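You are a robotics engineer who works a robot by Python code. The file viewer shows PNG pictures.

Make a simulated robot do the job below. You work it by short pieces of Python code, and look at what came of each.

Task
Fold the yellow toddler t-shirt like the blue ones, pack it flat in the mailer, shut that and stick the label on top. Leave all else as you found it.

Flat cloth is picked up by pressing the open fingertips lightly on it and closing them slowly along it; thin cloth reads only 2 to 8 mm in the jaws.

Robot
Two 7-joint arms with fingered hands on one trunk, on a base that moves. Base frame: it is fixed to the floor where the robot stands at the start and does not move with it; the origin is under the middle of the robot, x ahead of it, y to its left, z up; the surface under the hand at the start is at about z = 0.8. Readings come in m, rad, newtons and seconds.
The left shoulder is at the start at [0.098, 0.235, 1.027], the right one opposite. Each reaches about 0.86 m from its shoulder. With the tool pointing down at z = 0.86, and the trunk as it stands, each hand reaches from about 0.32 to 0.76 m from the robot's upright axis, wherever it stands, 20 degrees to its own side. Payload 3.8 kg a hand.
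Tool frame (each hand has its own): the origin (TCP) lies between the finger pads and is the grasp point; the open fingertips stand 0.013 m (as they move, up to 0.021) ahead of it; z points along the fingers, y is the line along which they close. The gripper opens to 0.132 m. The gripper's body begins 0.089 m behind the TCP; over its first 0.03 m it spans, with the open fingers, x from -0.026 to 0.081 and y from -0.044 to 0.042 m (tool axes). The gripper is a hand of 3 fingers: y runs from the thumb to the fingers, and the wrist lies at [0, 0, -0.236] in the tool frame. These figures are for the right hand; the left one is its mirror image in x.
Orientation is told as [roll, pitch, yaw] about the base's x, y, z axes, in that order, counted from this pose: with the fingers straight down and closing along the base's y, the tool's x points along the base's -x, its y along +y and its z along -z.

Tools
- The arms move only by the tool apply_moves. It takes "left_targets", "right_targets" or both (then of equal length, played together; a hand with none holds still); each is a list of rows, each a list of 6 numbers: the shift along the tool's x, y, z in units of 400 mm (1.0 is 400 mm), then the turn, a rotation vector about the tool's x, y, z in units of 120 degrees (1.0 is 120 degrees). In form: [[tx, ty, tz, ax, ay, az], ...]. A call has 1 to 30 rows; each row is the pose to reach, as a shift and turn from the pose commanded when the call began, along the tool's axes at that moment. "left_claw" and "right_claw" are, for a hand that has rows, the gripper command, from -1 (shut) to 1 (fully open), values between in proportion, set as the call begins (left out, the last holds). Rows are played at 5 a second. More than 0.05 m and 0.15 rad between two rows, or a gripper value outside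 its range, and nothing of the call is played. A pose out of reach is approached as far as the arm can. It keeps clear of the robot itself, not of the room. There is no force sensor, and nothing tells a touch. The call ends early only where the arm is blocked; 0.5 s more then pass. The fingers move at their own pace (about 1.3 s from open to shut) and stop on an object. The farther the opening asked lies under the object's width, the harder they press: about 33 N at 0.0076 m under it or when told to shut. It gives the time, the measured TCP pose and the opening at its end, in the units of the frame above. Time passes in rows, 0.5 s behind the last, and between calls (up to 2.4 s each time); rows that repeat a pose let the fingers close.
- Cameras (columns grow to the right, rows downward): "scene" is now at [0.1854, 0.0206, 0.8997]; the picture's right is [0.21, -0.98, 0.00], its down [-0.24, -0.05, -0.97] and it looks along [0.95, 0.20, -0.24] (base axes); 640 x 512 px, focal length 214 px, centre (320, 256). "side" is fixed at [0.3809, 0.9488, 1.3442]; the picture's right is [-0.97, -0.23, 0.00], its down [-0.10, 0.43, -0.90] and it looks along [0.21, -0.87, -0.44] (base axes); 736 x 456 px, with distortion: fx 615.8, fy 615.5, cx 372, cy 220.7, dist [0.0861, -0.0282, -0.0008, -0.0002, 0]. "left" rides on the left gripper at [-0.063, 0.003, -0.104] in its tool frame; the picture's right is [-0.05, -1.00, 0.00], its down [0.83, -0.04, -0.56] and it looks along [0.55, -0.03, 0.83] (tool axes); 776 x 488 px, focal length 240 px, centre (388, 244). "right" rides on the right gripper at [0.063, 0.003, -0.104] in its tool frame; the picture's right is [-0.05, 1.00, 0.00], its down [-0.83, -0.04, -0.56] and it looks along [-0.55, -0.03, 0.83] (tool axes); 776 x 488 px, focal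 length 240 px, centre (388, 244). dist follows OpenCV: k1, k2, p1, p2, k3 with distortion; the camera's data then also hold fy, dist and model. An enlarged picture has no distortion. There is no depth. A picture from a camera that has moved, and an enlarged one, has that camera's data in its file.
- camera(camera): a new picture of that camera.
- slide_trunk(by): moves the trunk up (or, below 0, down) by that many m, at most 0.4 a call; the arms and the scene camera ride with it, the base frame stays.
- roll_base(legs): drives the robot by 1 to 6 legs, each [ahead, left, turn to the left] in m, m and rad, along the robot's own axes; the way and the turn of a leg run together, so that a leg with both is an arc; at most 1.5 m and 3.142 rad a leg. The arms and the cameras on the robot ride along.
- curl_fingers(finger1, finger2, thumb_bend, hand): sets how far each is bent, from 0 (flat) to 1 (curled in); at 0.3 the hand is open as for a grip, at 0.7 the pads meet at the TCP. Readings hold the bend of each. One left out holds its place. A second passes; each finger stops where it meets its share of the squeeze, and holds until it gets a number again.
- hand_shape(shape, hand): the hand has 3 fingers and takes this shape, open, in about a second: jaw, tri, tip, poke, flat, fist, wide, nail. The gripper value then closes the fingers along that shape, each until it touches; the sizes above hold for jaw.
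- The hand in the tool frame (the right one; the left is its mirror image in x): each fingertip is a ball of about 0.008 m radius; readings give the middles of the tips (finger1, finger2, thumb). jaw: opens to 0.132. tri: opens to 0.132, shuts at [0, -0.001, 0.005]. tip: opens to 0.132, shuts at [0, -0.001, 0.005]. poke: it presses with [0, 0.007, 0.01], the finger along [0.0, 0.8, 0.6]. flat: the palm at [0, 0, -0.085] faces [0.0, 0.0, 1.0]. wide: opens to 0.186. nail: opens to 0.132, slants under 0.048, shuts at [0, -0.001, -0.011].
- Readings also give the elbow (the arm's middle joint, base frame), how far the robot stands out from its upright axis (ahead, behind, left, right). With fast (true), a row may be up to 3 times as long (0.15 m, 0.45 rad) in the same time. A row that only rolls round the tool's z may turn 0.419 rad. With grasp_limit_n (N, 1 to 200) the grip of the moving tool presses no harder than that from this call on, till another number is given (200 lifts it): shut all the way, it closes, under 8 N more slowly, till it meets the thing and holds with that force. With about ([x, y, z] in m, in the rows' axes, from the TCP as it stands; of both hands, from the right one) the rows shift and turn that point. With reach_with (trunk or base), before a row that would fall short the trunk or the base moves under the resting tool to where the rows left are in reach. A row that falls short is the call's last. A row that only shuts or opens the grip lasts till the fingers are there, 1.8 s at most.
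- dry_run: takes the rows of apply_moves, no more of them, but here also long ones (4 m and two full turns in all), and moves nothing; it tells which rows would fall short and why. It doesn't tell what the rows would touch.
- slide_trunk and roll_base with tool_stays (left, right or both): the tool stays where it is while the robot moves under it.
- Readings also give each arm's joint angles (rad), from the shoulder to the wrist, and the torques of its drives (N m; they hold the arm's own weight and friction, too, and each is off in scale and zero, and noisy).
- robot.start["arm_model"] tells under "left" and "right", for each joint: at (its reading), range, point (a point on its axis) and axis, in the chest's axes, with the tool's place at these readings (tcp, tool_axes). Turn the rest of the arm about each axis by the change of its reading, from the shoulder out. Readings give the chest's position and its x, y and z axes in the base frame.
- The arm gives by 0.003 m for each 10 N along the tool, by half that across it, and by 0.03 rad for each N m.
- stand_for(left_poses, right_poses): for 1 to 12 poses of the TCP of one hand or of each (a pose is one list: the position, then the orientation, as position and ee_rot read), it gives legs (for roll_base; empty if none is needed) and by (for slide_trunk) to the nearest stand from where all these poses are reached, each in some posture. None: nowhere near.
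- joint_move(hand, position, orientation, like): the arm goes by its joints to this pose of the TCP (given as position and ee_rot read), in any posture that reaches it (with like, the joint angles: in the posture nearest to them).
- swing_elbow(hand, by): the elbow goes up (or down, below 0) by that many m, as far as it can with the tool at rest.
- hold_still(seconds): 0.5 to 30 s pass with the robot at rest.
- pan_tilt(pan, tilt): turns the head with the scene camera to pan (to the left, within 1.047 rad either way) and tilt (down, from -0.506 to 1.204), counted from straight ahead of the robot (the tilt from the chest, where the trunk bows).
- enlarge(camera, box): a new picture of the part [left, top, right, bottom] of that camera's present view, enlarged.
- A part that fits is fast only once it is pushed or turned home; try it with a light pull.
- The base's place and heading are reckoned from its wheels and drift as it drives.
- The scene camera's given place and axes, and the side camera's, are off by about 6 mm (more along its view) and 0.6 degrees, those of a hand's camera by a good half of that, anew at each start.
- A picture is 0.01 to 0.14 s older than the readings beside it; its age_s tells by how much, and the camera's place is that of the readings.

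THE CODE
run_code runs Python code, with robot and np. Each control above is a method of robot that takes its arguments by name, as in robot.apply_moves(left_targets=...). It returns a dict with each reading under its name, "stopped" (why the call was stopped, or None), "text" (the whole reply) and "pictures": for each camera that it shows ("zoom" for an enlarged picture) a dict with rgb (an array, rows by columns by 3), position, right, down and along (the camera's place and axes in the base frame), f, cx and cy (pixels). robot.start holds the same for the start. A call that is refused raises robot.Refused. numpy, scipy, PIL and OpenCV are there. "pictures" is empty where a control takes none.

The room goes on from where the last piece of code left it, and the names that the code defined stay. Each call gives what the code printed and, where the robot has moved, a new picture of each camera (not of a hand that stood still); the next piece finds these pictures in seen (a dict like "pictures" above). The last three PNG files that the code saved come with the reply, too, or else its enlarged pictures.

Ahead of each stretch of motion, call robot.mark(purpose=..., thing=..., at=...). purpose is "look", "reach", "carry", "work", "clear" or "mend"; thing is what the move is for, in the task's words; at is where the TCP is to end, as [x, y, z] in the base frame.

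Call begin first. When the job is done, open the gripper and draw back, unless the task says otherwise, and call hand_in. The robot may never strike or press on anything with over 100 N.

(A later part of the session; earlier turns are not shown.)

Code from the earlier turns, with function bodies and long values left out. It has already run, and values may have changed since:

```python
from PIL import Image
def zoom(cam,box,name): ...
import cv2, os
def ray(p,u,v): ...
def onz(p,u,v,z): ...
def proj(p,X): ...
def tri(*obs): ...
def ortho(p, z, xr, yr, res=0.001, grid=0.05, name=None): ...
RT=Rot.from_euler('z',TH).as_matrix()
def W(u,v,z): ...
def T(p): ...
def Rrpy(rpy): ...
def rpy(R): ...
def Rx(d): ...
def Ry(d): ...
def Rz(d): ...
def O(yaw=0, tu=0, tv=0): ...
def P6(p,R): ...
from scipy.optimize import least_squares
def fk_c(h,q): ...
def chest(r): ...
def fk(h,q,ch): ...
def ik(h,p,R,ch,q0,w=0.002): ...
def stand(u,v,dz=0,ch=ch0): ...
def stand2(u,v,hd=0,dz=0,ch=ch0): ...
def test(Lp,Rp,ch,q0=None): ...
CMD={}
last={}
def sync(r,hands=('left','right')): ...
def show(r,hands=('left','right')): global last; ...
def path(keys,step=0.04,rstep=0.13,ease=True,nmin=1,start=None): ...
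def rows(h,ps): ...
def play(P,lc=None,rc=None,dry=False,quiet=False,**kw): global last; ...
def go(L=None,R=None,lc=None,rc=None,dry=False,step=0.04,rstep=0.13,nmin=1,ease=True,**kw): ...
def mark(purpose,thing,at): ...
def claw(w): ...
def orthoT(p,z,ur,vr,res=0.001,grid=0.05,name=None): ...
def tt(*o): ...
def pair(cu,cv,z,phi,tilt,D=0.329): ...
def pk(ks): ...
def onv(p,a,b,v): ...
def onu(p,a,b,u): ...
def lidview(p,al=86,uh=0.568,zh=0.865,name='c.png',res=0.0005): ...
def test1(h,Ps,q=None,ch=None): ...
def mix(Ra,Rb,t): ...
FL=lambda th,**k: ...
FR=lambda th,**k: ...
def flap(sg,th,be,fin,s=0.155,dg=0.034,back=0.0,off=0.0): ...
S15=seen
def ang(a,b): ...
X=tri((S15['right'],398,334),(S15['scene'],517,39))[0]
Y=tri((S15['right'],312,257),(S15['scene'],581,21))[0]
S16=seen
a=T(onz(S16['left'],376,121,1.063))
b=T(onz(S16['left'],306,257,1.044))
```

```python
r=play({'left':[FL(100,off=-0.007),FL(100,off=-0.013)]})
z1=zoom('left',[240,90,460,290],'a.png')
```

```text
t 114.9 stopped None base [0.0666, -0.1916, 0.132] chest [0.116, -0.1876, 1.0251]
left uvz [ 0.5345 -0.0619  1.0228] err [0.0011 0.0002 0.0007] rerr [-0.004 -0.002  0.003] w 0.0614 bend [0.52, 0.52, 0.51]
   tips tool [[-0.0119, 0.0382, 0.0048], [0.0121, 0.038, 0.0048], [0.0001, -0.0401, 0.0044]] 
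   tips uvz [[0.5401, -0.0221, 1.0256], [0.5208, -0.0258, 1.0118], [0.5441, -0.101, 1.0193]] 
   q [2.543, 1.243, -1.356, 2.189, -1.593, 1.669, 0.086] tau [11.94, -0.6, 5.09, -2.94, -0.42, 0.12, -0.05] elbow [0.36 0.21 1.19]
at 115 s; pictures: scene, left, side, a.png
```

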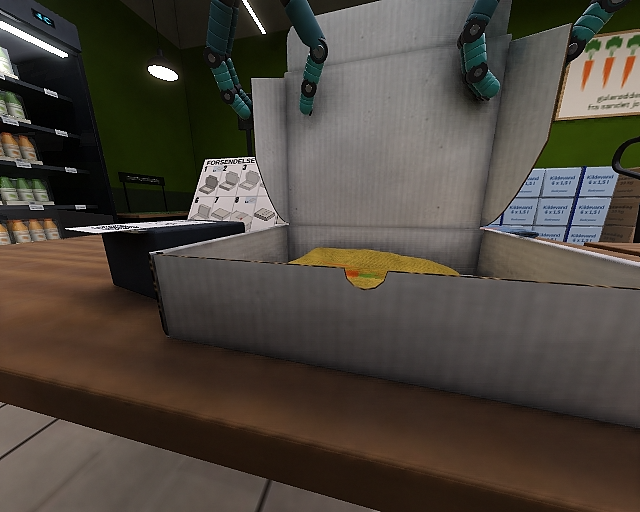

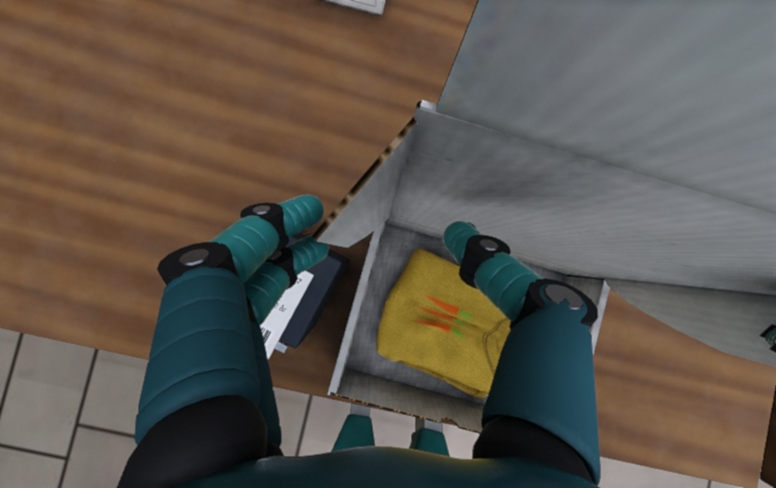

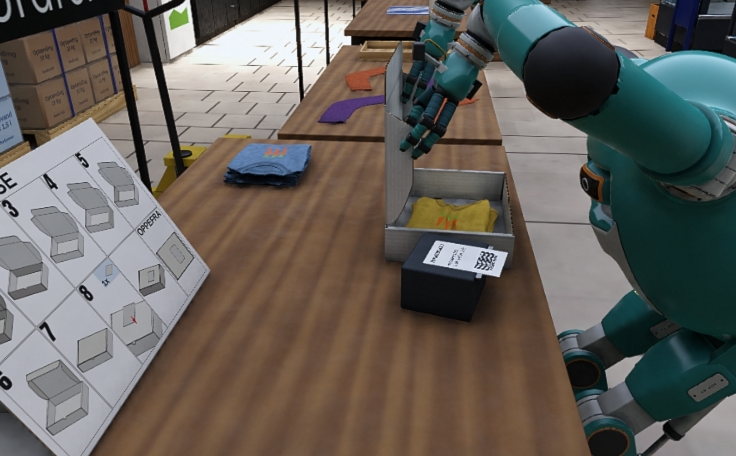

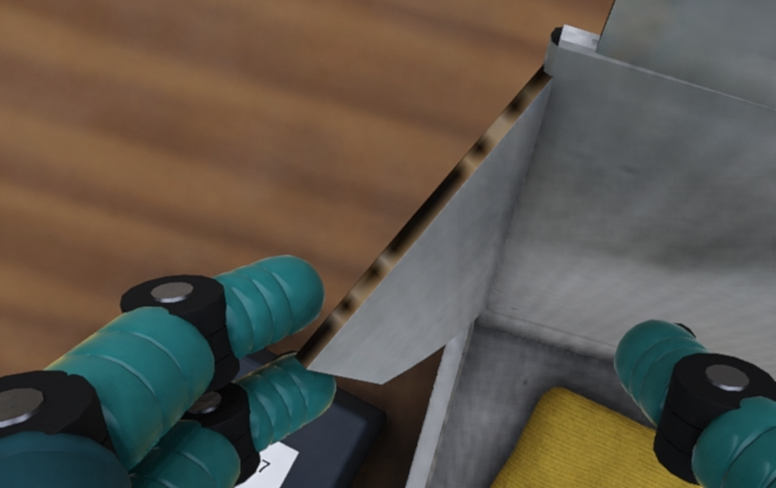

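```python
S17=seen
a=T(onz(S17['left'],415,121,1.063)); b=T(onz(S17['left'],315,238,1.044)); print('left crease',a.round(4),'tip',b.round(4),ang(a,b))
z1=zoom('left',[285,205,365,275],'a.png')
z2=zoom('scene',[215,65,295,135],'b.png')
z3=zoom('side',[380,100,450,170],'c.png')
```

```text
left crease [ 0.5699 -0.0621  1.063 ] tip [ 0.5234 -0.0331  1.044 ] 148.0
at 115 s; pictures: a.png, b.png, c.png
```

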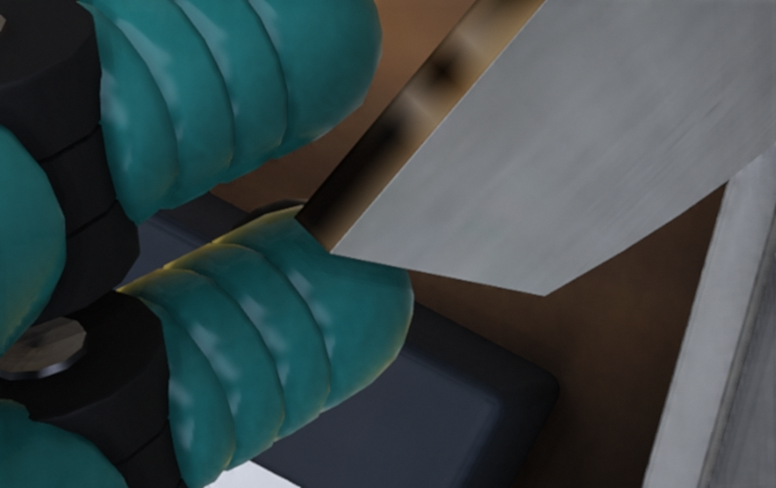

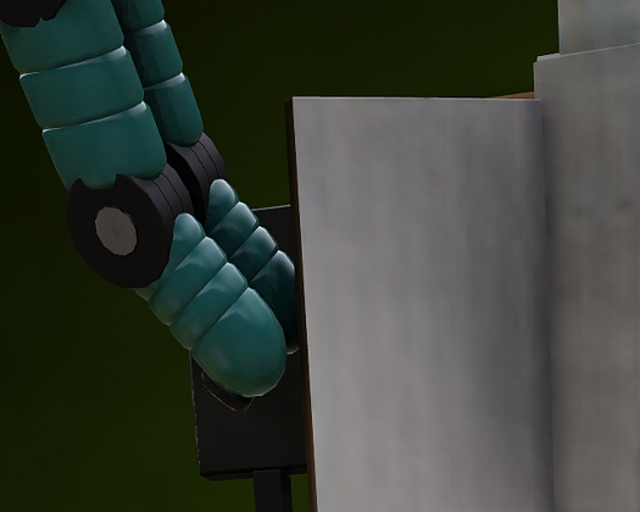

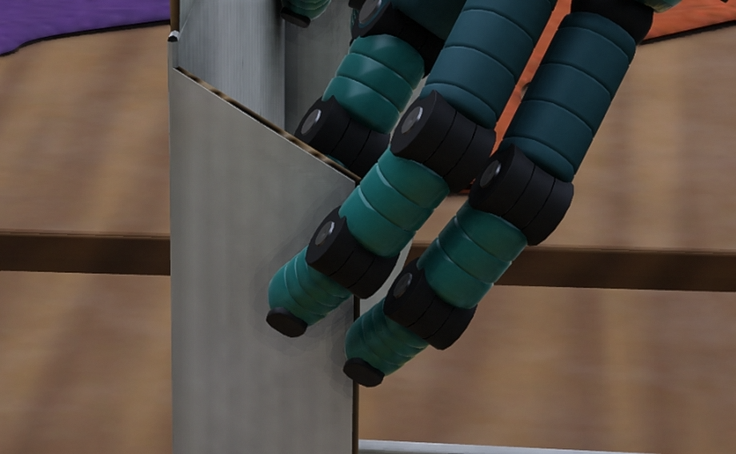

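```python
BX=dict(u=0.5630,v=-0.1925,g=-3.0,z=0.863)   # hinge middle, yaw of the box (deg)
def B(p): return RT@(np.array([BX['u'],BX['v'],BX['z']])+Rz(BX['g'])@np.array(p,float))
def BR(M): return RT@Rz(BX['g'])@M
def lidax(al):
    a=np.radians(al); return np.array([-np.cos(a),0,np.sin(a)]),np.array([-np.sin(a),0,-np.cos(a)])
def tuck(th,be=56,lat=-0.03,dg=0.037,back=0.0,off=0.0,al=90):
    es,n=lidax(al); t=np.radians(th); b=np.radians(be)
    d=np.cos(t)*es+np.sin(t)*n; m=-np.sin(t)*es+np.cos(t)*n
    z=-(np.cos(b)*d+np.sin(b)*np.array([0,-1.,0])); y=m; x=np.cross(y,z)
    return B(0.208*es+np.array([0,lat,0])+dg*d-(0.005+back)*z+off*m),BR(np.stack([x,y,z],1))
test1('right',[FR(100,back=0.07),tuck(0,back=0.06)]+[tuck(t) for t in (0,30,60,90,105,120,130)])
def lgrip(sg,al,w=0.06,s=0.15,dd=0.036,lat=0.005,psi=35,be=0):
    # front digit's middle at (s,dd) on the flap, lat outside the crease plane; hand points in at psi from the side toward the lid's back
    es,n=lidax(al); o=np.array([0,sg,0.]); ps=np.radians(psi); b=np.radians(be)
    c=-np.cos(ps)*n-np.sin(ps)*o        # from front digit to rear digit
    bk=np.cos(ps)*o-np.sin(ps)*n
    bk=np.cos(b)*bk+np.sin(b)*es
    y=-c if sg==1 else c; z=-bk; x=np.cross(y,z)
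    f=s*es+dd*n+o*(0.1325+lat)
    return B(f+c*(w/2+0.008)-0.005*z),BR(np.stack([x,y,z],1))
for be in (0,25):
  for sg,h in ((1,'left'),(-1,'right')):
    print(h,be); test1(h,[lgrip(sg,al,be=be*(al-20)/70,psi=25) for al in (90,70,50,35,20)])
```

```text
right [ 0.51 -0.32  1.09] [ 2.6   1.14 -1.23  1.86  1.86 -1.85 -0.07] 0.0 0.0 elb [ 0.37 -0.58  1.21] wr [ 0.43 -0.31  1.31]
right [ 0.56 -0.28  1.14] [ 1.92  1.1  -0.44  1.56  2.1  -1.49 -1.97] 0.0 0.0 elb [ 0.4  -0.62  1.06] wr [ 0.55 -0.47  1.28]
right [ 0.56 -0.23  1.11] [ 1.89  1.02 -0.5   1.63  2.01 -1.38 -1.92] 0.0 0.0 elb [ 0.41 -0.6   1.05] wr [ 0.55 -0.42  1.24]
right [ 0.54 -0.23  1.11] [ 1.77  1.13 -0.42  2.01  1.72 -1.18 -2.03] 0.0 0.0 elb [ 0.39 -0.64  1.03] wr [ 0.47 -0.42  1.22]
right [ 0.53 -0.22  1.09] [ 1.56  1.19 -0.34  2.32  1.28 -0.97 -2.13] 0.0 0.0 elb [ 0.37 -0.66  1.  ] wr [ 0.4  -0.41  1.16]
right [ 0.52 -0.22  1.07] [ 1.27  1.11 -0.32  2.49  0.73 -0.77 -2.35] 0.0 0.0 elb [ 0.34 -0.67  0.92] wr [ 0.38 -0.41  1.07]
right [ 0.52 -0.22  1.06] [ 1.12  1.05 -0.34  2.48  0.48 -0.58 -2.52] 0.0 0.0 elb [ 0.32 -0.67  0.89] wr [ 0.39 -0.41  1.03]
right [ 0.53 -0.22  1.05] [ 1.02  0.99 -0.37  2.41  0.28 -0.34 -2.69] 0.0 0.0 elb [ 0.3  -0.66  0.85] wr [ 0.4  -0.41  0.98]
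right [ 0.53 -0.23  1.05] [ 0.98  0.95 -0.38  2.33  0.17 -0.16 -2.79] 0.0 0.0 elb [ 0.29 -0.66  0.84] wr [ 0.42 -0.42  0.96]
left 0
left [ 0.57 -0.07  1.01] [ 1.68  1.1  -0.92  1.13 -0.16  1.68  0.09] 0.0 0.0 elb [0.39 0.23 0.99] wr [0.68 0.14 1.01]
left [ 0.52 -0.06  1.  ] [ 1.57  1.27 -0.82  1.46 -0.25  1.52 -0.17] 0.0 0.0 elb [0.36 0.27 1.  ] wr [0.62 0.14 1.04]
left [ 0.47 -0.06  0.98] [ 1.42  1.43 -0.71  1.75 -0.33  1.35 -0.46] 0.0 0.0 elb [0.31 0.31 1.01] wr [0.56 0.15 1.04]
left [ 0.45 -0.06  0.95] [ 1.27  1.55 -0.64  1.93 -0.38  1.19 -0.72] 0.0 0.0 elb [0.27 0.33 1.02] wr [0.52 0.15 1.03]
left [ 0.43 -0.06  0.91] [ 1.09  1.65 -0.58  2.08 -0.4   1.02 -1.03] 0.0 0.0 elb [0.24 0.34 1.03] wr [0.47 0.15 1.01]
right 0
right [ 0.56 -0.32  1.01] [ 1.5   1.1  -0.65  1.35  2.84 -1.48  0.21] 0.0 0.0 elb [ 0.37 -0.65  0.96] wr [ 0.65 -0.54  1.01]
right [ 0.51 -0.32  1.  ] [ 1.38  1.23 -0.54  1.64  2.74 -1.35 -0.  ] 0.0 0.0 elb [ 0.34 -0.68  0.96] wr [ 0.59 -0.53  1.04]
right [ 0.46 -0.31  0.98] [ 1.2   1.34 -0.4   1.91  2.62 -1.2  -0.23] 0.0 0.0 elb [ 0.3  -0.71  0.97] wr [ 0.53 -0.53  1.04]
right [ 0.43 -0.31  0.95] [ 1.03  1.4  -0.29  2.08  2.52 -1.08 -0.42] 0.0 0.0 elb [ 0.27 -0.73  0.97] wr [ 0.48 -0.53  1.03]
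right [ 0.42 -0.31  0.91] [ 0.83  1.43 -0.18  2.23  2.38 -0.95 -0.61] 0.0 0.0 elb [ 0.24 -0.74  0.96] wr [ 0.44 -0.53  1.01]
left 25
left [ 0.57 -0.07  1.02] [ 1.94  1.18 -1.09  1.18 -0.42  1.68  0.16] 0.0 0.0 elb [0.4  0.23 1.06] wr [0.67 0.12 1.12]
left [ 0.52 -0.06  1.01] [ 1.78  1.41 -0.98  1.6  -0.4   1.4  -0.08] 0.0 0.0 elb [0.34 0.28 1.06] wr [0.59 0.14 1.11]
left [ 0.47 -0.06  0.98] [ 1.59  1.59 -0.91  1.88 -0.35  1.19 -0.46] 0.0 0.0 elb [0.29 0.32 1.06] wr [0.53 0.15 1.08]
left [ 0.45 -0.06  0.95] [ 1.45  1.68 -0.88  2.01 -0.32  1.07 -0.79] 0.0 0.0 elb [0.26 0.33 1.06] wr [0.5  0.15 1.04]
left [ 0.43 -0.06  0.91] [ 1.33  1.72 -0.87  2.09 -0.31  0.98 -1.13] 0.0 0.0 elb [0.24 0.34 1.06] wr [0.47 0.15 1.01]
right 25
right [ 0.56 -0.32  1.02] [ 1.95  1.27 -1.14  1.39  2.76 -1.46  0.22] 0.0 0.0 elb [ 0.37 -0.65  1.07] wr [ 0.64 -0.52  1.11]
right [ 0.51 -0.32  1.01] [ 1.82  1.49 -1.05  1.77  2.76 -1.19 -0.03] 0.0 0.0 elb [ 0.32 -0.7   1.07] wr [ 0.56 -0.52  1.11]
right [ 0.46 -0.31  0.98] [ 1.66  1.65 -0.99  2.04  2.79 -0.97 -0.39] 0.0 0.0 elb [ 0.27 -0.73  1.07] wr [ 0.5  -0.53  1.08]
right [ 0.43 -0.31  0.95] [ 1.54  1.72 -0.98  2.18  2.82 -0.84 -0.72] 0.0 0.0 elb [ 0.25 -0.74  1.08] wr [ 0.46 -0.53  1.04]
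right [ 0.42 -0.31  0.91] [ 1.42  1.75 -0.97  2.26  2.82 -0.74 -1.06] 0.0 0.0 elb [ 0.24 -0.74  1.07] wr [ 0.44 -0.53  1.01]
at 115 s; pictures: none, as the robot has not moved
```

```python
def tuck(th,be=60,lat=-0.06,dg=0.037,back=0.0,off=0.0,al=90,thh=None):
    es,n=lidax(al); t=np.radians(th); b=np.radians(be); th_=np.radians(th if thh is None else thh)
    d=np.cos(t)*es+np.sin(t)*n; m=-np.sin(t)*es+np.cos(t)*n
    dh=np.cos(th_)*es+np.sin(th_)*n; mh=-np.sin(th_)*es+np.cos(th_)*n
    z=-(np.cos(b)*dh+np.sin(b)*np.array([0,-1.,0])); y=-mh; x=np.cross(y,z)
    return B(0.208*es+np.array([0,lat,0])+dg*d-(0.005+back)*z+off*m),BR(np.stack([x,y,z],1))
test1('right',[FR(100,back=0.07),tuck(0,back=0.06)]+[tuck(t) for t in (0,30,60,80)]+[tuck(120,thh=80)])
R1=FR(100,back=0.058,off=-0.004); R4=tuck(0,back=0.055)
Rk=[R1,(W(0.515,-0.34,1.135),mix(R1[1],R4[1],0.25)),(W(0.535,-0.345,1.172),mix(R1[1],R4[1],0.7)),(tuck(0,back=0.09)[0]+[0,0,0.008],R4[1]),R4]
L1=FL(100,off=-0.015,back=0.06); L4=lgrip(1,90,w=0.05,lat=0.065,psi=24,be=22)
Lk=[L1,(W(0.478,0.0,1.075),mix(L1[1],L4[1],0.2)),(W(0.49,0.04,1.06),mix(L1[1],L4[1],0.6)),(W(0.54,0.035,1.035),mix(L1[1],L4[1],0.95)),L4]
print(T(L4[0]),T(R4[0]))
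d=go(Lk,Rk,dry=True)
d2=play(path({'left':Lk+[L4]*5,'right':Rk+[tuck(0),tuck(30),tuck(60),tuck(80),tuck(125,thh=80)]},step=0.1,rstep=0.3),dry=True)
```

```text
right [ 0.51 -0.32  1.09] [ 2.6   1.14 -1.23  1.86  1.86 -1.85 -0.07] 0.0 0.0 elb [ 0.37 -0.58  1.21] wr [ 0.43 -0.31  1.31]
right [ 0.56 -0.31  1.14] [ 2.31  1.47 -1.24  1.6   2.64 -1.17  0.77] 0.0 0.0 elb [ 0.32 -0.68  1.14] wr [ 0.55 -0.51  1.26]
right [ 0.56 -0.26  1.11] [ 2.29  1.39 -1.27  1.69  2.59 -1.01  0.81] 0.0 0.0 elb [ 0.34 -0.66  1.14] wr [ 0.55 -0.46  1.23]
right [ 0.54 -0.26  1.11] [ 2.28  1.56 -1.25  2.03  2.29 -0.67  0.67] 0.0 0.0 elb [ 0.3  -0.69  1.14] wr [ 0.47 -0.46  1.21]
right [ 0.53 -0.25  1.09] [ 2.2   1.68 -1.27  2.33  1.65 -0.31  0.81] 0.0 0.0 elb [ 0.27 -0.72  1.13] wr [ 0.41 -0.45  1.15]
right [ 0.52 -0.25  1.08] [ 1.61  1.63 -0.75  2.43  0.82 -0.29  1.19] 0.0 0.0 elb [ 0.27 -0.73  1.07] wr [ 0.39 -0.45  1.1 ]
right [ 0.53 -0.25  1.05] [ 1.48  1.59 -0.71  2.43  0.7  -0.29  1.22] 0.0 0.0 elb [ 0.28 -0.73  1.05] wr [ 0.4  -0.45  1.07]
[ 0.56889357 -0.00423762  1.01487303] [ 0.55714039 -0.30430808  1.138     ]
20 rows: every row is in reach
left fingertips at the last pose, as now bent (base frame): [[0.529, 0.085, 1.003], [0.526, 0.076, 1.025], [0.601, 0.056, 1.014]]
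right fingertips at the last pose, as now bent (base frame): [[0.615, -0.213, 1.146], [0.616, -0.225, 1.125], [0.569, -0.224, 1.136]]
15 rows: every row is in reach
left fingertips at the last pose, as now bent (base frame): [[0.529, 0.085, 1.003], [0.526, 0.076, 1.025], [0.601, 0.056, 1.014]]
right fingertips at the last pose, as now bent (base frame): [[0.552, -0.171, 1.074], [0.573, -0.181, 1.071], [0.554, -0.177, 1.026]]
at 115 s; pictures: scene, side
```

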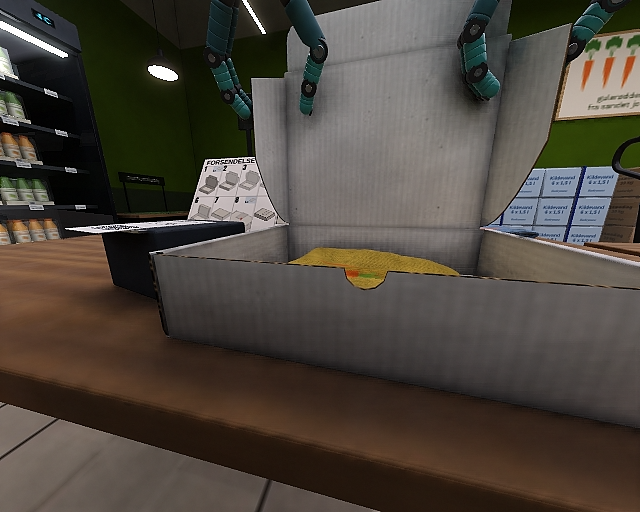

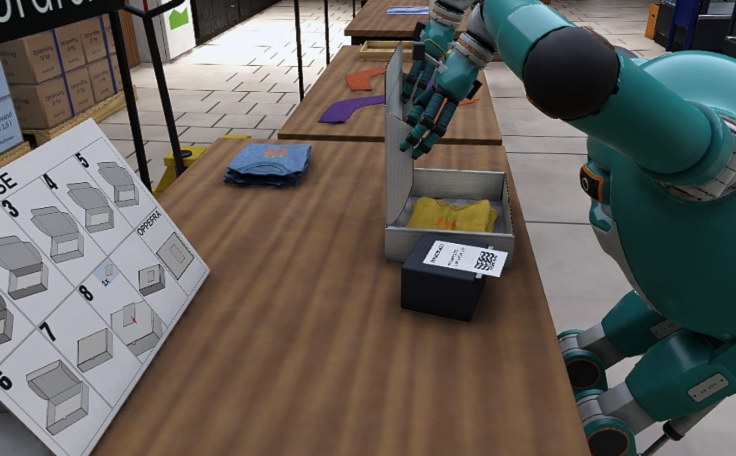

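```python
def hand_pts(h,p,R,w):
    sx=1 if h=='right' else -1; P=[];N=[]
    for nm,x,sy in (('f1',0.012*sx,1),('f2',-0.012*sx,1),('th',0,-1)):
        y=w/2+0.008
        J=np.array([[x,sy*y,0.005],[x,sy*(y+0.017),-0.013],[x,sy*(y+0.024+(0.05-w)*0.2),-0.043],[x,sy*0.033,-0.085]]); rr=[0.008,0.010,0.012,0.012]
        for i in range(3):
            for t in np.linspace(0,1,4,endpoint=False): P.append([*(J[i]*(1-t)+J[i+1]*t),rr[i]*(1-t)+rr[i+1]*t]); N.append(nm+('tip' if i==0 and t==0 else str(i)))
    for y in (-0.018,0.018):
        for z in (-0.113,-0.135): P.append([0,y,z,0.029]);N.append('body')
    for q,n in (([0,0,-0.17,0.036],'body'),([0,0,-0.236,0.053],'wrist'),([sx*0.075,0.003,-0.115,0.024],'cam'),([sx*0.045,0,-0.125,0.012],'cam'),([-sx*0.032,0,-0.135,0.018],'box')): P.append(q);N.append(n)
    P=np.array(P); return p+P[:,:3]@R.T,P[:,3],N
def box_pts(al=90,tl=60,tr=58,tt_=0,st=0.004):
    es,n=lidax(al); P=[];N=[]; e=np.array([0,1.,0])
    for s in np.arange(0,0.2081,st):
        for y in np.arange(-0.132,0.1321,st): P.append(s*es+y*e);N.append('lid')
    for sg,th in ((1,tl),(-1,tr)):
        t=np.radians(th); d=np.cos(t)*sg*e+np.sin(t)*n
        for s in np.arange(0,0.2,st):
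            for dd in np.arange(0,np.interp(s,[0,0.02,0.05,0.09,0.182,0.2],[0,0.02,0.038,0.053,0.053,0])+1e-4,st/1.5): P.append(s*es+sg*0.1325*e+dd*d);N.append('flap%d'%sg)
    t=np.radians(tt_); d=np.cos(t)*es+np.sin(t)*n
    for dd in np.arange(0,0.0561,st):
        for y in np.arange(-0.126,0.1261,st): P.append(0.208*es+y*e+dd*d);N.append('tuck')
    for z in (0,-0.01,-0.02,-0.04):
        for x in np.arange(-0.213,0.002,st):
            for y in (-0.143,-0.136,0.136,0.143): P.append([x,y,z]);N.append('wall')
        for y in np.arange(-0.143,0.143,st):
            for x in (-0.212,0): P.append([x,y,z]);N.append('wall')
    P=np.array(P); P=(np.array([BX['u'],BX['v'],BX['z']])+P@Rz(BX['g']).T)@RT.T
    # dispenser top and table edge
    for a in np.linspace(0,1,20):
        for b in np.linspace(0,1,20):
            P=np.vstack([P,W(0.40+0.11*a-0.0*b,0.0+0.12*b-0.02*a,0.877)]);N.append('disp')
    return P,N
from scipy.spatial import cKDTree
def clear(h,Ps,w,bp,skip=()):
    P,N=bp; tr=cKDTree(P); out=[]
    for i,(p,R) in enumerate(Ps):
        X,r,n=hand_pts(h,p,R,w[i] if hasattr(w,'__len__') else w); d,j=tr.query(X); d=d-r-0.0015
        d=np.where([any(a.startswith(s) for s in skip) for a in n],9,d)
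        k=d.argmin(); out.append('%.3f %s-%s'%(d[k],n[k],N[j[k]]))
    print(h,' | '.join(out))
bp=box_pts()
P=path({'left':Lk,'right':Rk})
clear('left',P['left'],0.055,bp); clear('right',P['right'],0.03,bp)
for t,thh,w in ((0,0,0.03),(40,40,0),(80,80,0)): clear('right',[tuck(t,thh=thh)],w,box_pts(tt_=t),skip=('f1tip','f2tip','thtip','f10','f20','th0'))
clear('right',[tuck(125,thh=80,off=0.012)],0.03,box_pts(tt_=125),skip=('f1tip','f2tip','f10','f20'))
```

```text
left -0.004 f1tip-flap1 | 0.029 f1tip-flap1 | 0.037 f1tip-flap1 | 0.047 thtip-flap1 | 0.040 thtip-flap1 | 0.039 thtip-flap1 | 0.039 thtip-flap1 | 0.040 thtip-flap1 | 0.041 thtip-flap1 | 0.042 thtip-flap1 | 0.042 th0-flap1 | 0.042 th0-flap1 | 0.041 th0-flap1 | 0.040 thtip-flap1 | 0.039 thtip-flap1 | 0.040 thtip-flap1 | 0.045 thtip-flap1 | 0.052 thtip-flap1 | 0.041 f2tip-flap1 | 0.027 f2tip-flap1
right -0.003 thtip-flap-1 | 0.018 thtip-flap-1 | 0.015 f21-tuck | 0.011 f20-tuck | 0.011 f20-tuck | 0.013 f2tip-tuck | 0.017 f2tip-tuck | 0.022 f2tip-tuck | 0.026 f2tip-tuck | 0.031 f2tip-tuck | 0.034 f2tip-tuck | 0.036 f2tip-tuck | 0.037 f2tip-tuck | 0.036 f2tip-tuck | 0.035 f2tip-tuck | 0.034 f2tip-tuck | 0.032 f2tip-tuck | 0.028 f2tip-tuck | 0.015 f2tip-tuck | 0.014 f2tip-tuck
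right 0.026 body-tuck
right 0.014 f11-tuck
right 0.014 f21-tuck
right 0.004 f21-tuck
at 115 s; pictures: none, as the robot has not moved
```

```python
L0=FL(100,off=-0.024,back=0.018); L1=FL(100,off=-0.03,back=0.062)
R0_=FR(100,off=-0.012,back=0.018); R1=FR(100,back=0.058,off=-0.016)
Lk2=[L0,L1]+Lk[1:]; Rk2=[R0_,R1]+Rk[1:]
P=path({'left':Lk2,'right':Rk2})
clear('left',P['left'][:5],0.055,bp); clear('right',P['right'][:6],0.03,bp)
mark('reach','tuck flap of the mailer',tuck(0)[0])
r=play(P,lc=claw(0.05))
```

```text
left 0.008 f1tip-flap1 | 0.034 f1tip-flap1 | 0.043 f1tip-flap1 | 0.044 thtip-flap1 | 0.040 thtip-flap1
right 0.003 f2tip-flap-1 | 0.016 f2tip-flap-1 | 0.017 f21-tuck | 0.013 f21-tuck | 0.011 f20-tuck | 0.013 f2tip-tuck
t 119.3 stopped None base [0.0665, -0.1916, 0.132] chest [0.1158, -0.1876, 1.0254]
left uvz [ 0.5694 -0.0042  1.0166] err [0.0005 0.     0.0017] rerr [-0.001  0.002  0.002] w 0.0491 bend [0.55, 0.55, 0.55]
   tips tool [[-0.0122, 0.0329, 0.0048], [0.0114, 0.0319, 0.005], [-0.0006, -0.0337, 0.0042]] 
   tips uvz [[0.5401, 0.0108, 1.0035], [0.5369, 0.0023, 1.0254], [0.5978, -0.0227, 1.0144]] 
   q [2.079, 1.292, -1.44, 1.101, -0.192, 1.761, -0.038] tau [14.85, 2.79, 5.42, -0.74, 0.75, -0.06, 0.03] elbow [0.38 0.24 1.09]
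right uvz [ 0.5578 -0.3041  1.1386] err [0.0006 0.0002 0.0006] rerr [-0.002  0.002  0.   ] w 0.0302 bend [0.61, 0.61, 0.61]
   tips tool [[0.0119, 0.0221, 0.0046], [-0.0123, 0.0229, 0.0054], [-0.0003, -0.0241, 0.0039]] 
   tips uvz [[0.5804, -0.2953, 1.1465], [0.5806, -0.3068, 1.1252], [0.5339, -0.2996, 1.1364]] 
   q [2.278, 1.456, -1.192, 1.614, 2.615, -1.162, 0.796] tau [10.04, 2.78, 5.55, -0.11, 0.24, 0.75, -0.14] elbow [ 0.33 -0.67  1.14]
at 119 s; pictures: scene, right, left, side
```

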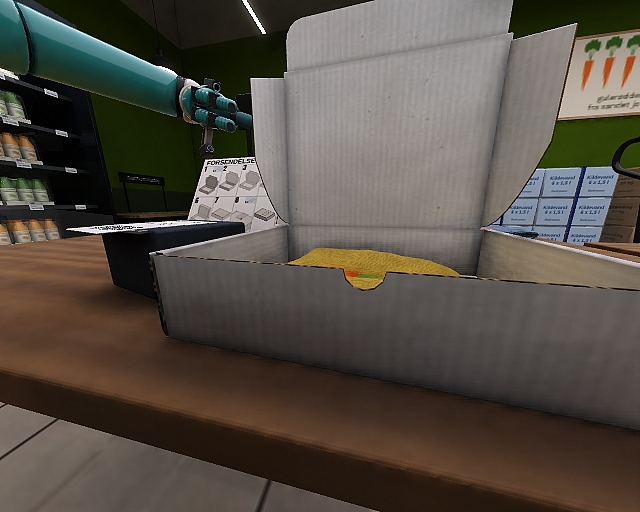

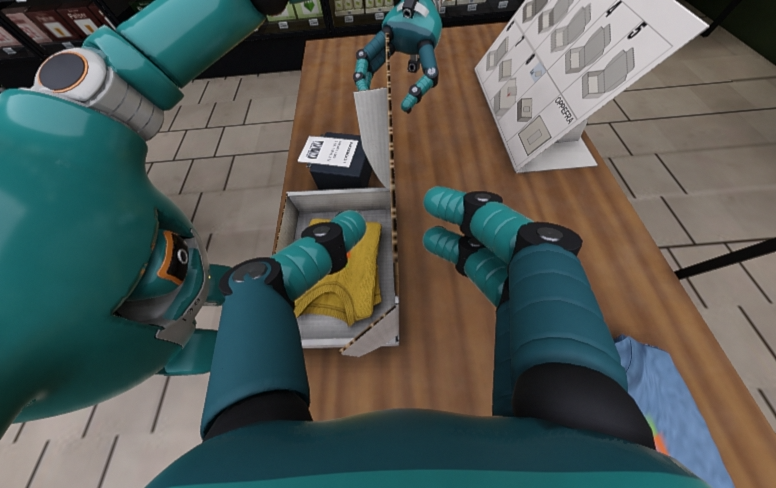

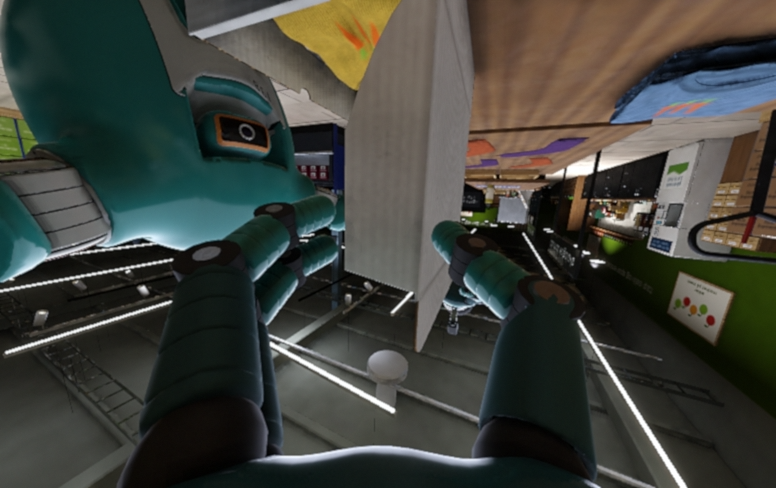

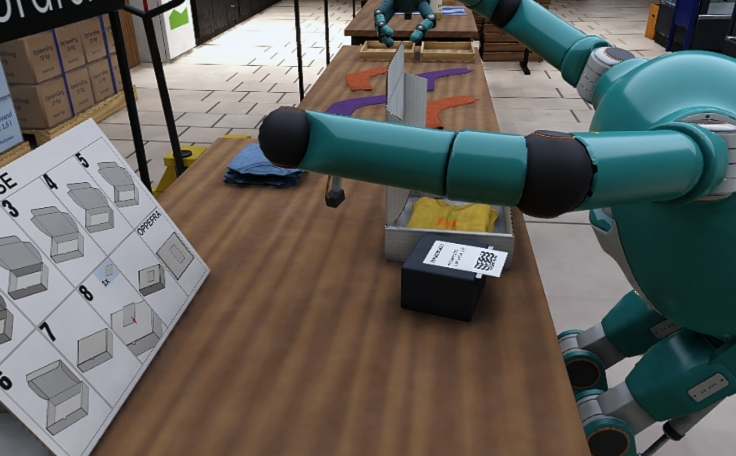

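```python
def box_lines(al=90,tl=60,tr=58,tt_=0):
    es,n=lidax(al); e=np.array([0,1.,0]); L=[]
    L.append([-0.132*e,-0.132*e+0.208*es,0.132*e+0.208*es,0.132*e,-0.132*e])
    for sg,th in ((1,tl),(-1,tr)):
        t=np.radians(th); d=np.cos(t)*sg*e+np.sin(t)*n
        L.append([s*es+sg*0.1325*e+dd*d for s,dd in zip([0,0.02,0.05,0.09,0.182,0.2],[0,0.02,0.038,0.053,0.053,0])])
    t=np.radians(tt_); d=np.cos(t)*es+np.sin(t)*n
    L.append([0.208*es+y*e+dd*d for y,dd in ((-0.126,0),(-0.126,0.04),(-0.11,0.056),(0.11,0.056),(0.126,0.04),(0.126,0))])
    L.append([[0,-0.143,0],[-0.214,-0.143,0],[-0.214,0.143,0],[0,0.143,0]])
    L.append([[-0.214,-0.143,0],[-0.214,-0.143,-0.063],[-0.214,0.143,-0.063],[-0.214,0.143,0]])
    return [np.array([B(q) for q in l]) for l in L]
def overlay(p,name,lines):
    im=np.ascontiguousarray(p['rgb']).copy()
    for l in lines:
        pts=np.vstack([np.linspace(l[i],l[i+1],12) for i in range(len(l)-1)]); uv,d=proj(p,pts)
        for i in range(len(uv)-1):
            if d[i]>0.02 and d[i+1]>0.02 and np.abs(uv[i:i+2]).max()<3000: cv2.line(im,tuple(np.round((uv[i]-.5)*16).astype(int).tolist()),tuple(np.round((uv[i+1]-.5)*16).astype(int).tolist()),(255,40,40),1,cv2.LINE_AA,4)
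    Image.fromarray(im).save(name)
S18=seen
ls=box_lines(90,61,53,0)
overlay(zoom('right',[230,10,560,380],'a.png'),'a.png',ls); overlay(S18['left'],'b.png',ls); overlay(S18['scene'],'c.png',ls)
```

```text
at 119 s; pictures: a.png, b.png, c.png
```

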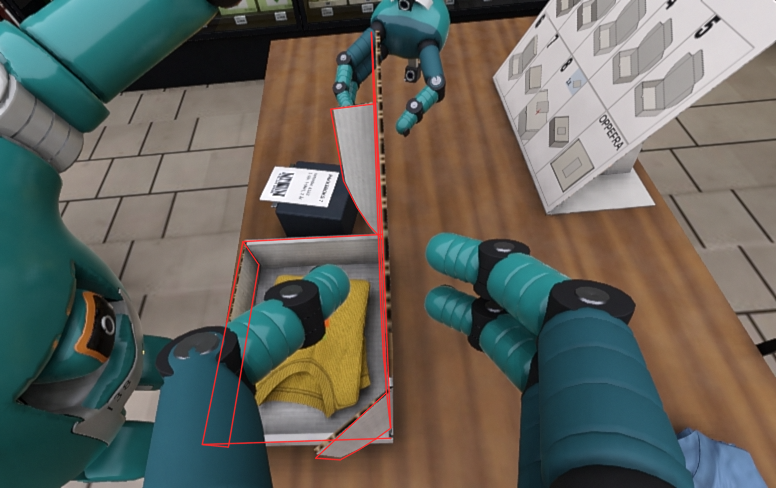

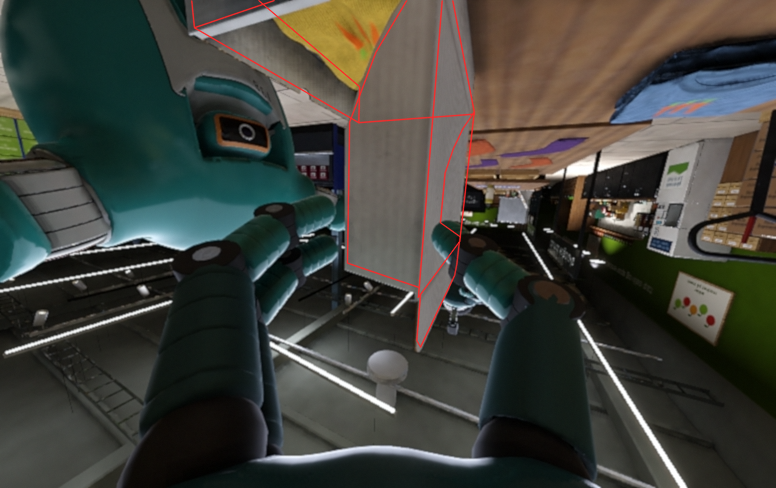

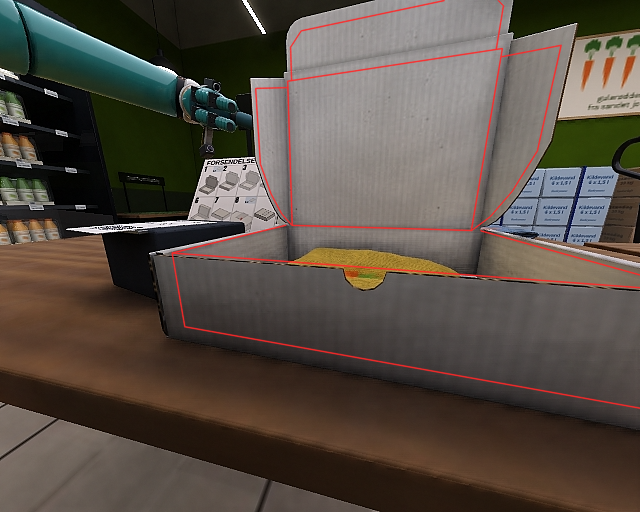

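```python
BX['u']=0.564
r=go(None,[tuck(0)],step=0.02,quiet=True)
mark('work','tuck flap of the mailer',tuck(125,thh=80)[0])
r=play({'right':[tuck(0)]*3},rc=-1,grasp_limit_n=18,quiet=True)
r=play({'right':[tuck(t) for t in (4,11,18,25,32,39,46,53,60,67,74,79,82)]})
```

```text
t 125.5 stopped None base [0.0666, -0.1916, 0.132] chest [0.1156, -0.1876, 1.0249]
right uvz [ 0.5173 -0.2538  1.0805] err [-0.0042  0.0009  0.004 ] rerr [-0.001 -0.005  0.007] w 0.0001 bend [0.69, 0.7, 0.71]
   tips tool [[0.0114, 0.0094, 0.007], [-0.0122, 0.0077, 0.0042], [-0.0001, -0.0048, 0.0033]] 
   tips uvz [[0.5128, -0.2418, 1.0907], [0.5308, -0.2568, 1.0864], [0.5186, -0.251, 1.0755]] 
   q [1.792, 1.676, -0.981, 2.454, 0.496, -0.244, 1.484] tau [3.69, 4.23, 1.84, 0.62, -0.13, -0.32, -0.11] elbow [ 0.27 -0.72  1.09]
at 125 s; pictures: scene, right, side
```

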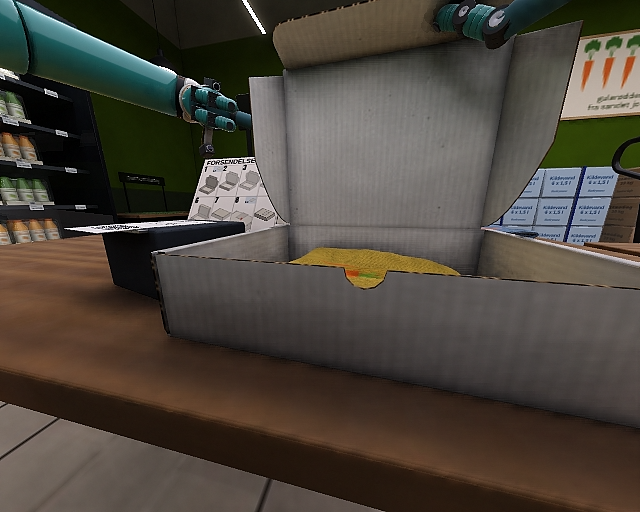

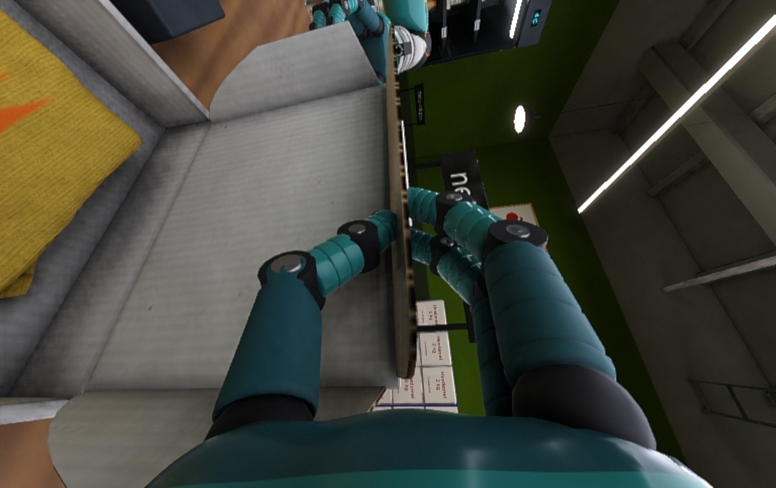

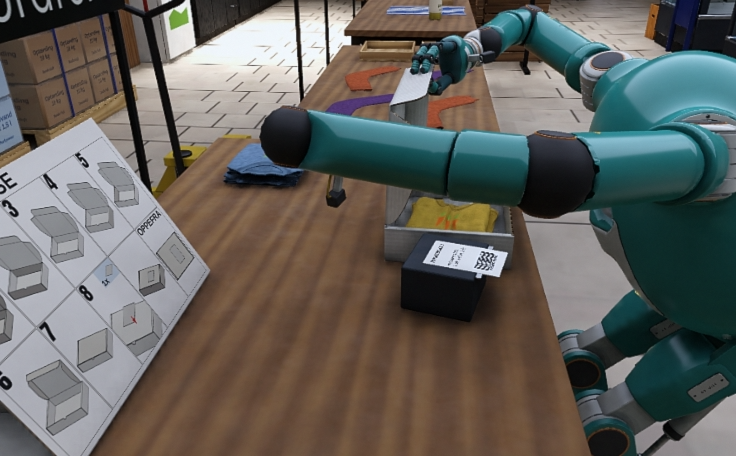

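```python
def tuckpush(th,w=0.032,thh=82,rad=0.03):
    p,R=tuck(th,thh=thh,dg=rad,off=-0.0095)
    f2=np.array([-0.012,w/2+0.008,0.0]); 
    return p-R@f2+0.012*0.5*(RT@Rz(BX['g'])@np.array([0,-1.,0])),R
print(T(CMD['right'][0]).round(4),[T(tuckpush(t,rad=r_)[0]).round(4) for t,r_ in ((80,0.027),(100,0.03),(126,0.032))])
P=[tuckpush(t,rad=r_) for t,r_ in ((80,0.028),(90,0.029),(100,0.03),(110,0.031),(119,0.032),(126,0.032),(128,0.032))]
clear('right',P[-1:],0.032,box_pts(tt_=128,tr=53),skip=('f1tip','f2tip','f10','f20'))
d=play({'right':P},dry=True)
r=play({'right':P},rc=claw(0.032))
```

```text
[ 0.5216 -0.2547  1.0765] [array([ 0.5196, -0.2546,  1.0631]), array([ 0.5134, -0.2543,  1.0532]), array([ 0.5131, -0.2543,  1.0379])]
right 0.015 thtip-tuck
7 rows: every row is in reach
right fingertips at the last pose, as now bent (base frame): [[0.536, -0.171, 1.048], [0.557, -0.182, 1.043], [0.544, -0.179, 1.032]]
t 127.3 stopped None base [0.0665, -0.1916, 0.132] chest [0.1164, -0.1878, 1.0257]
right uvz [ 0.5113 -0.2528  1.0417] err [-0.0022  0.0014  0.0049] rerr [-0.001 -0.017  0.004] w 0.0379 bend [0.59, 0.55, 0.6]
   tips tool [[0.0119, 0.0263, 0.0043], [-0.012, 0.0331, 0.0066], [0.0003, -0.0249, 0.0046]] 
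   tips uvz [[0.5069, -0.2429, 1.0688], [0.5289, -0.254, 1.0729], [0.5105, -0.2487, 1.0167]] 
   q [1.532, 1.632, -0.833, 2.499, 0.26, -0.286, 1.585] tau [2.13, 6.21, 0.69, 1.78, 0.37, 0.0, 0.11] elbow [ 0.27 -0.73  1.06]
at 127 s; pictures: scene, right, side
```

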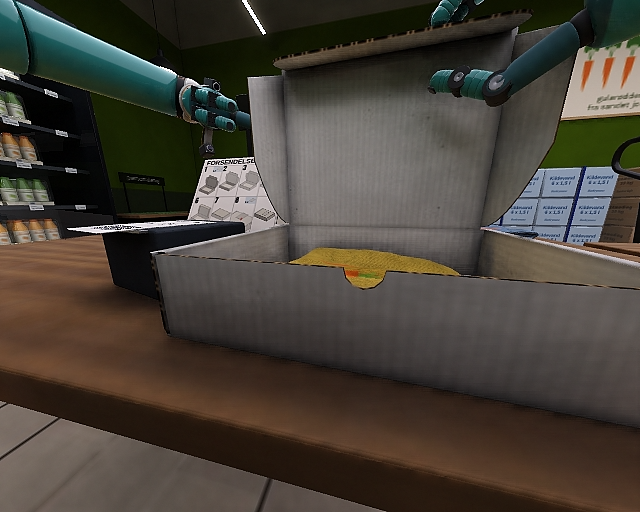

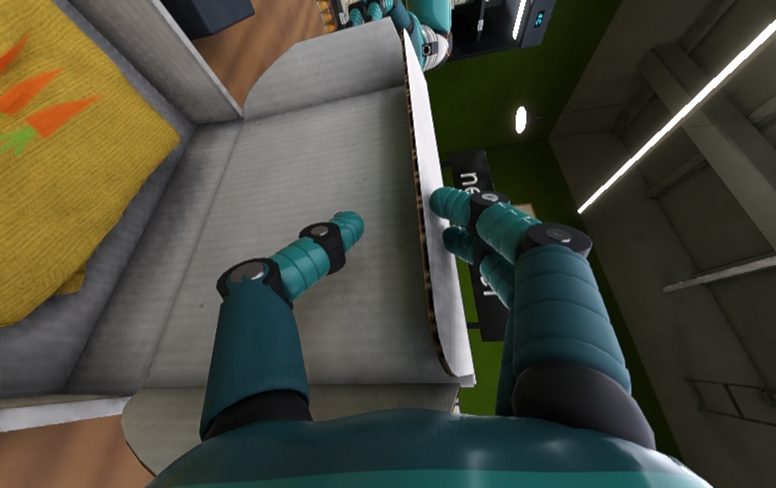

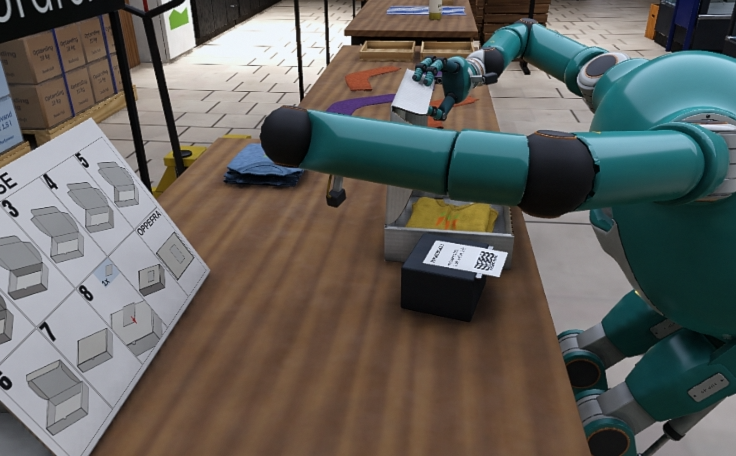

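```python
S19=seen
def fit_angles(obs,x0,free):
    # obs: (picture,u,v,kind,args); x0 dict of al,tt,tl,tr,u,v,g
    keep=dict(BX)
    def model(x,kind,a):
        es,n=lidax(x['al']); e=np.array([0,1.,0])
        if kind=='lid': q=a[0]*es+a[1]*e
        if kind=='tuck': t=np.radians(x['tt']); q=0.208*es+a[1]*e+a[0]*(np.cos(t)*es+np.sin(t)*n)
        if kind=='flap': t=np.radians(x['tl'] if a[0]>0 else x['tr']); q=a[1]*es+a[0]*0.1325*e+a[2]*(np.cos(t)*a[0]*e+np.sin(t)*n)
        if kind=='box': q=np.array(a,float)
        return RT@(np.array([x['u'],x['v'],0.863])+Rz(x['g'])@q)
    def f(y):
        x=dict(x0); x.update(zip(free,y)); r=[]
        for p,a,b,kind,ar in obs:
            o,d=ray(p,a,b); X=model(x,kind,ar)-o; r+=list(X-d*(X@d))
        return np.array(r)
    s=least_squares(f,[x0[k] for k in free],x_scale=[0.01 if k in'uv' else 3 for k in free])
    print({k:round(float(v),4) for k,v in zip(free,s.x)},'res',np.linalg.norm(f(s.x).reshape(-1,3),axis=1).round(4))
    x=dict(x0); x.update(zip(free,s.x)); return x
p=S19['right']
x=fit_angles([(p,474,386,'lid',(0.208,-0.132)),(p,244,119,'lid',(0,0.132)),(p,143,388,'lid',(0,-0.132)),(p,437,350,'tuck',(0.056,-0.106)),(p,405,33,'tuck',(0.056,0.106))],dict(al=86,tt=100,tl=61,tr=53,u=0.564,v=-0.1925,g=-3),['al','tt','u','v','g'])
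keep=dict(BX); BX.update(u=x['u'],v=x['v'],g=x['g']); overlay(p,'a.png',box_lines(x['al'],61,53,x['tt'])); BX.update(keep)
```

```text
{'al': 88.4595, 'tt': 98.5785, 'u': 0.5649, 'v': -0.1945, 'g': -1.3467} res [0.0076 0.0097 0.0027 0.0079 0.0011]
at 127 s; pictures: a.png
```

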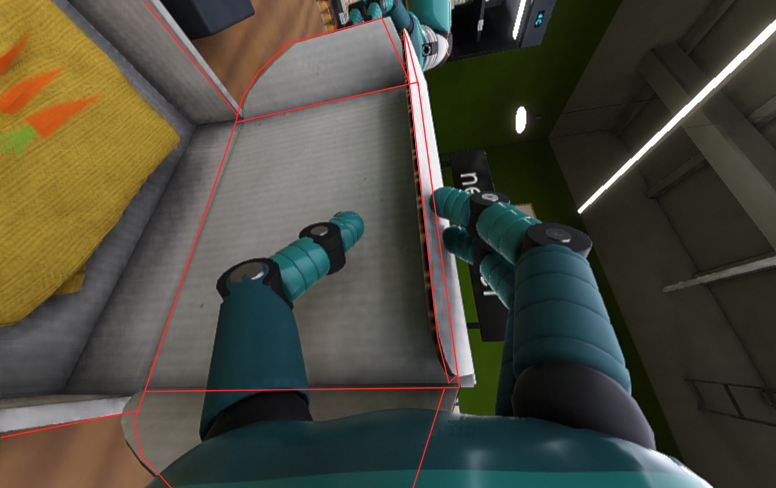

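```python
p0,Q=CMD['right']
P=[(p0+W(du,0,dz),Q) for du,dz in ((0.001,-0.005),(0.002,-0.010),(0.004,-0.015))]
r=play({'right':P})
```

```text
t 129.3 stopped None base [0.0666, -0.1916, 0.132] chest [0.1172, -0.1891, 1.0249]
right uvz [ 0.5168 -0.2532  1.0226] err [-0.0007  0.0011  0.0008] rerr [-0.     0.003  0.   ] w 0.0316 bend [0.6, 0.62, 0.6]
   tips tool [[0.011, 0.0243, 0.0058], [-0.0121, 0.0221, 0.0052], [0.0003, -0.0249, 0.0046]] 
   tips uvz [[0.5143, -0.2425, 1.0476], [0.5328, -0.2556, 1.0426], [0.5155, -0.249, 0.9977]] 
   q [1.463, 1.602, -0.82, 2.487, 0.209, -0.284, 1.588] tau [7.44, 7.34, 4.64, 0.85, -0.4, 0.18, -0.14] elbow [ 0.28 -0.73  1.05]
at 129 s; pictures: scene, right, side
```

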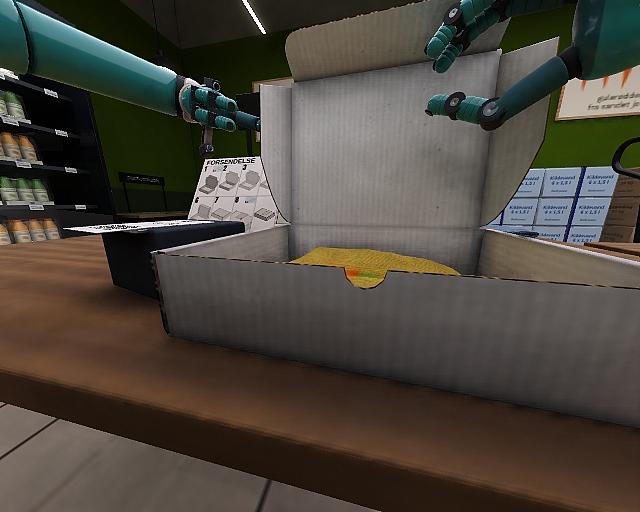

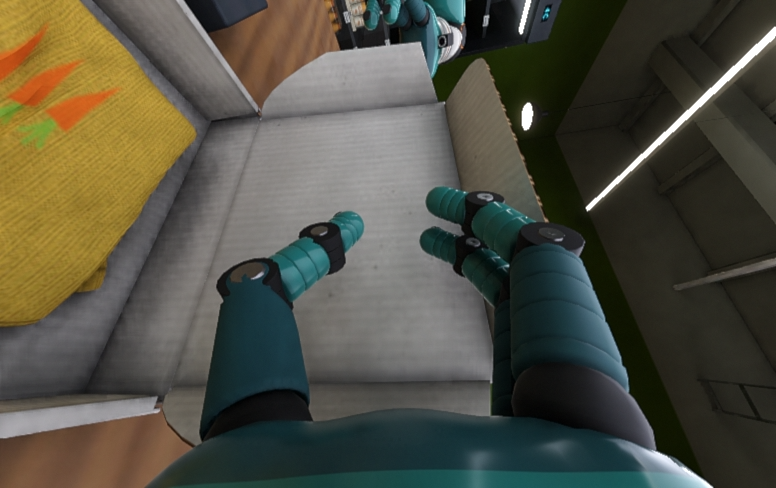

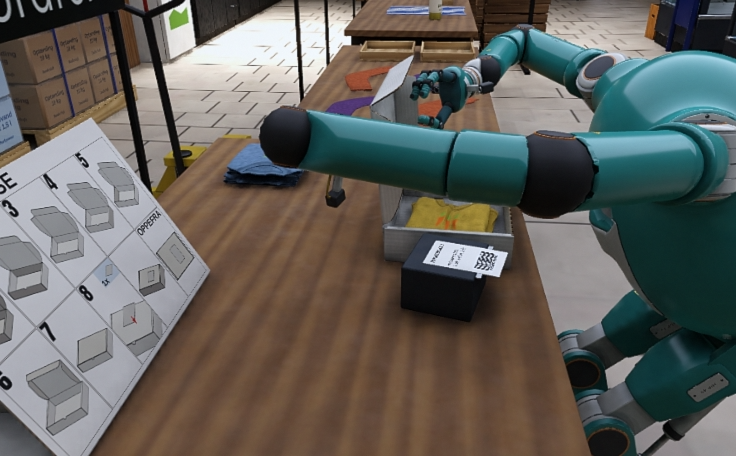

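```python
S20=seen; p=S20['right']; pl=robot.camera(camera='left')['pictures']['left']; Image.fromarray(pl['rgb']).save('b.png')
x=fit_angles([(p,443,103,'lid',(0.208,0.132)),(p,491,381,'lid',(0.208,-0.132)),(p,260,116,'lid',(0,0.132)),(p,170,388,'lid',(0,-0.132)),(p,487,65,'tuck',(0.056,0.106)),(p,421,42,'flap',(1,0.182,0.053))],dict(al=96,tt=55,tl=61,tr=53,u=0.564,v=-0.1925,g=-3),['al','tt','u','v','g','tl'])
keep=dict(BX); BX.update(u=x['u'],v=x['v'],g=x['g']); ls=box_lines(x['al'],x['tl'],53,x['tt']); overlay(p,'a.png',ls); overlay(pl,'b.png',ls); BX.update(keep)
ps=zoom('side',[340,30,540,280],'c.png')
```

```text
{'al': 95.6744, 'tt': 53.0717, 'u': 0.5674, 'v': -0.1921, 'g': -2.5106, 'tl': 86.219} res [0.0059 0.0017 0.0072 0.0015 0.0013 0.0062]
at 129 s; pictures: a.png, b.png, c.png
```

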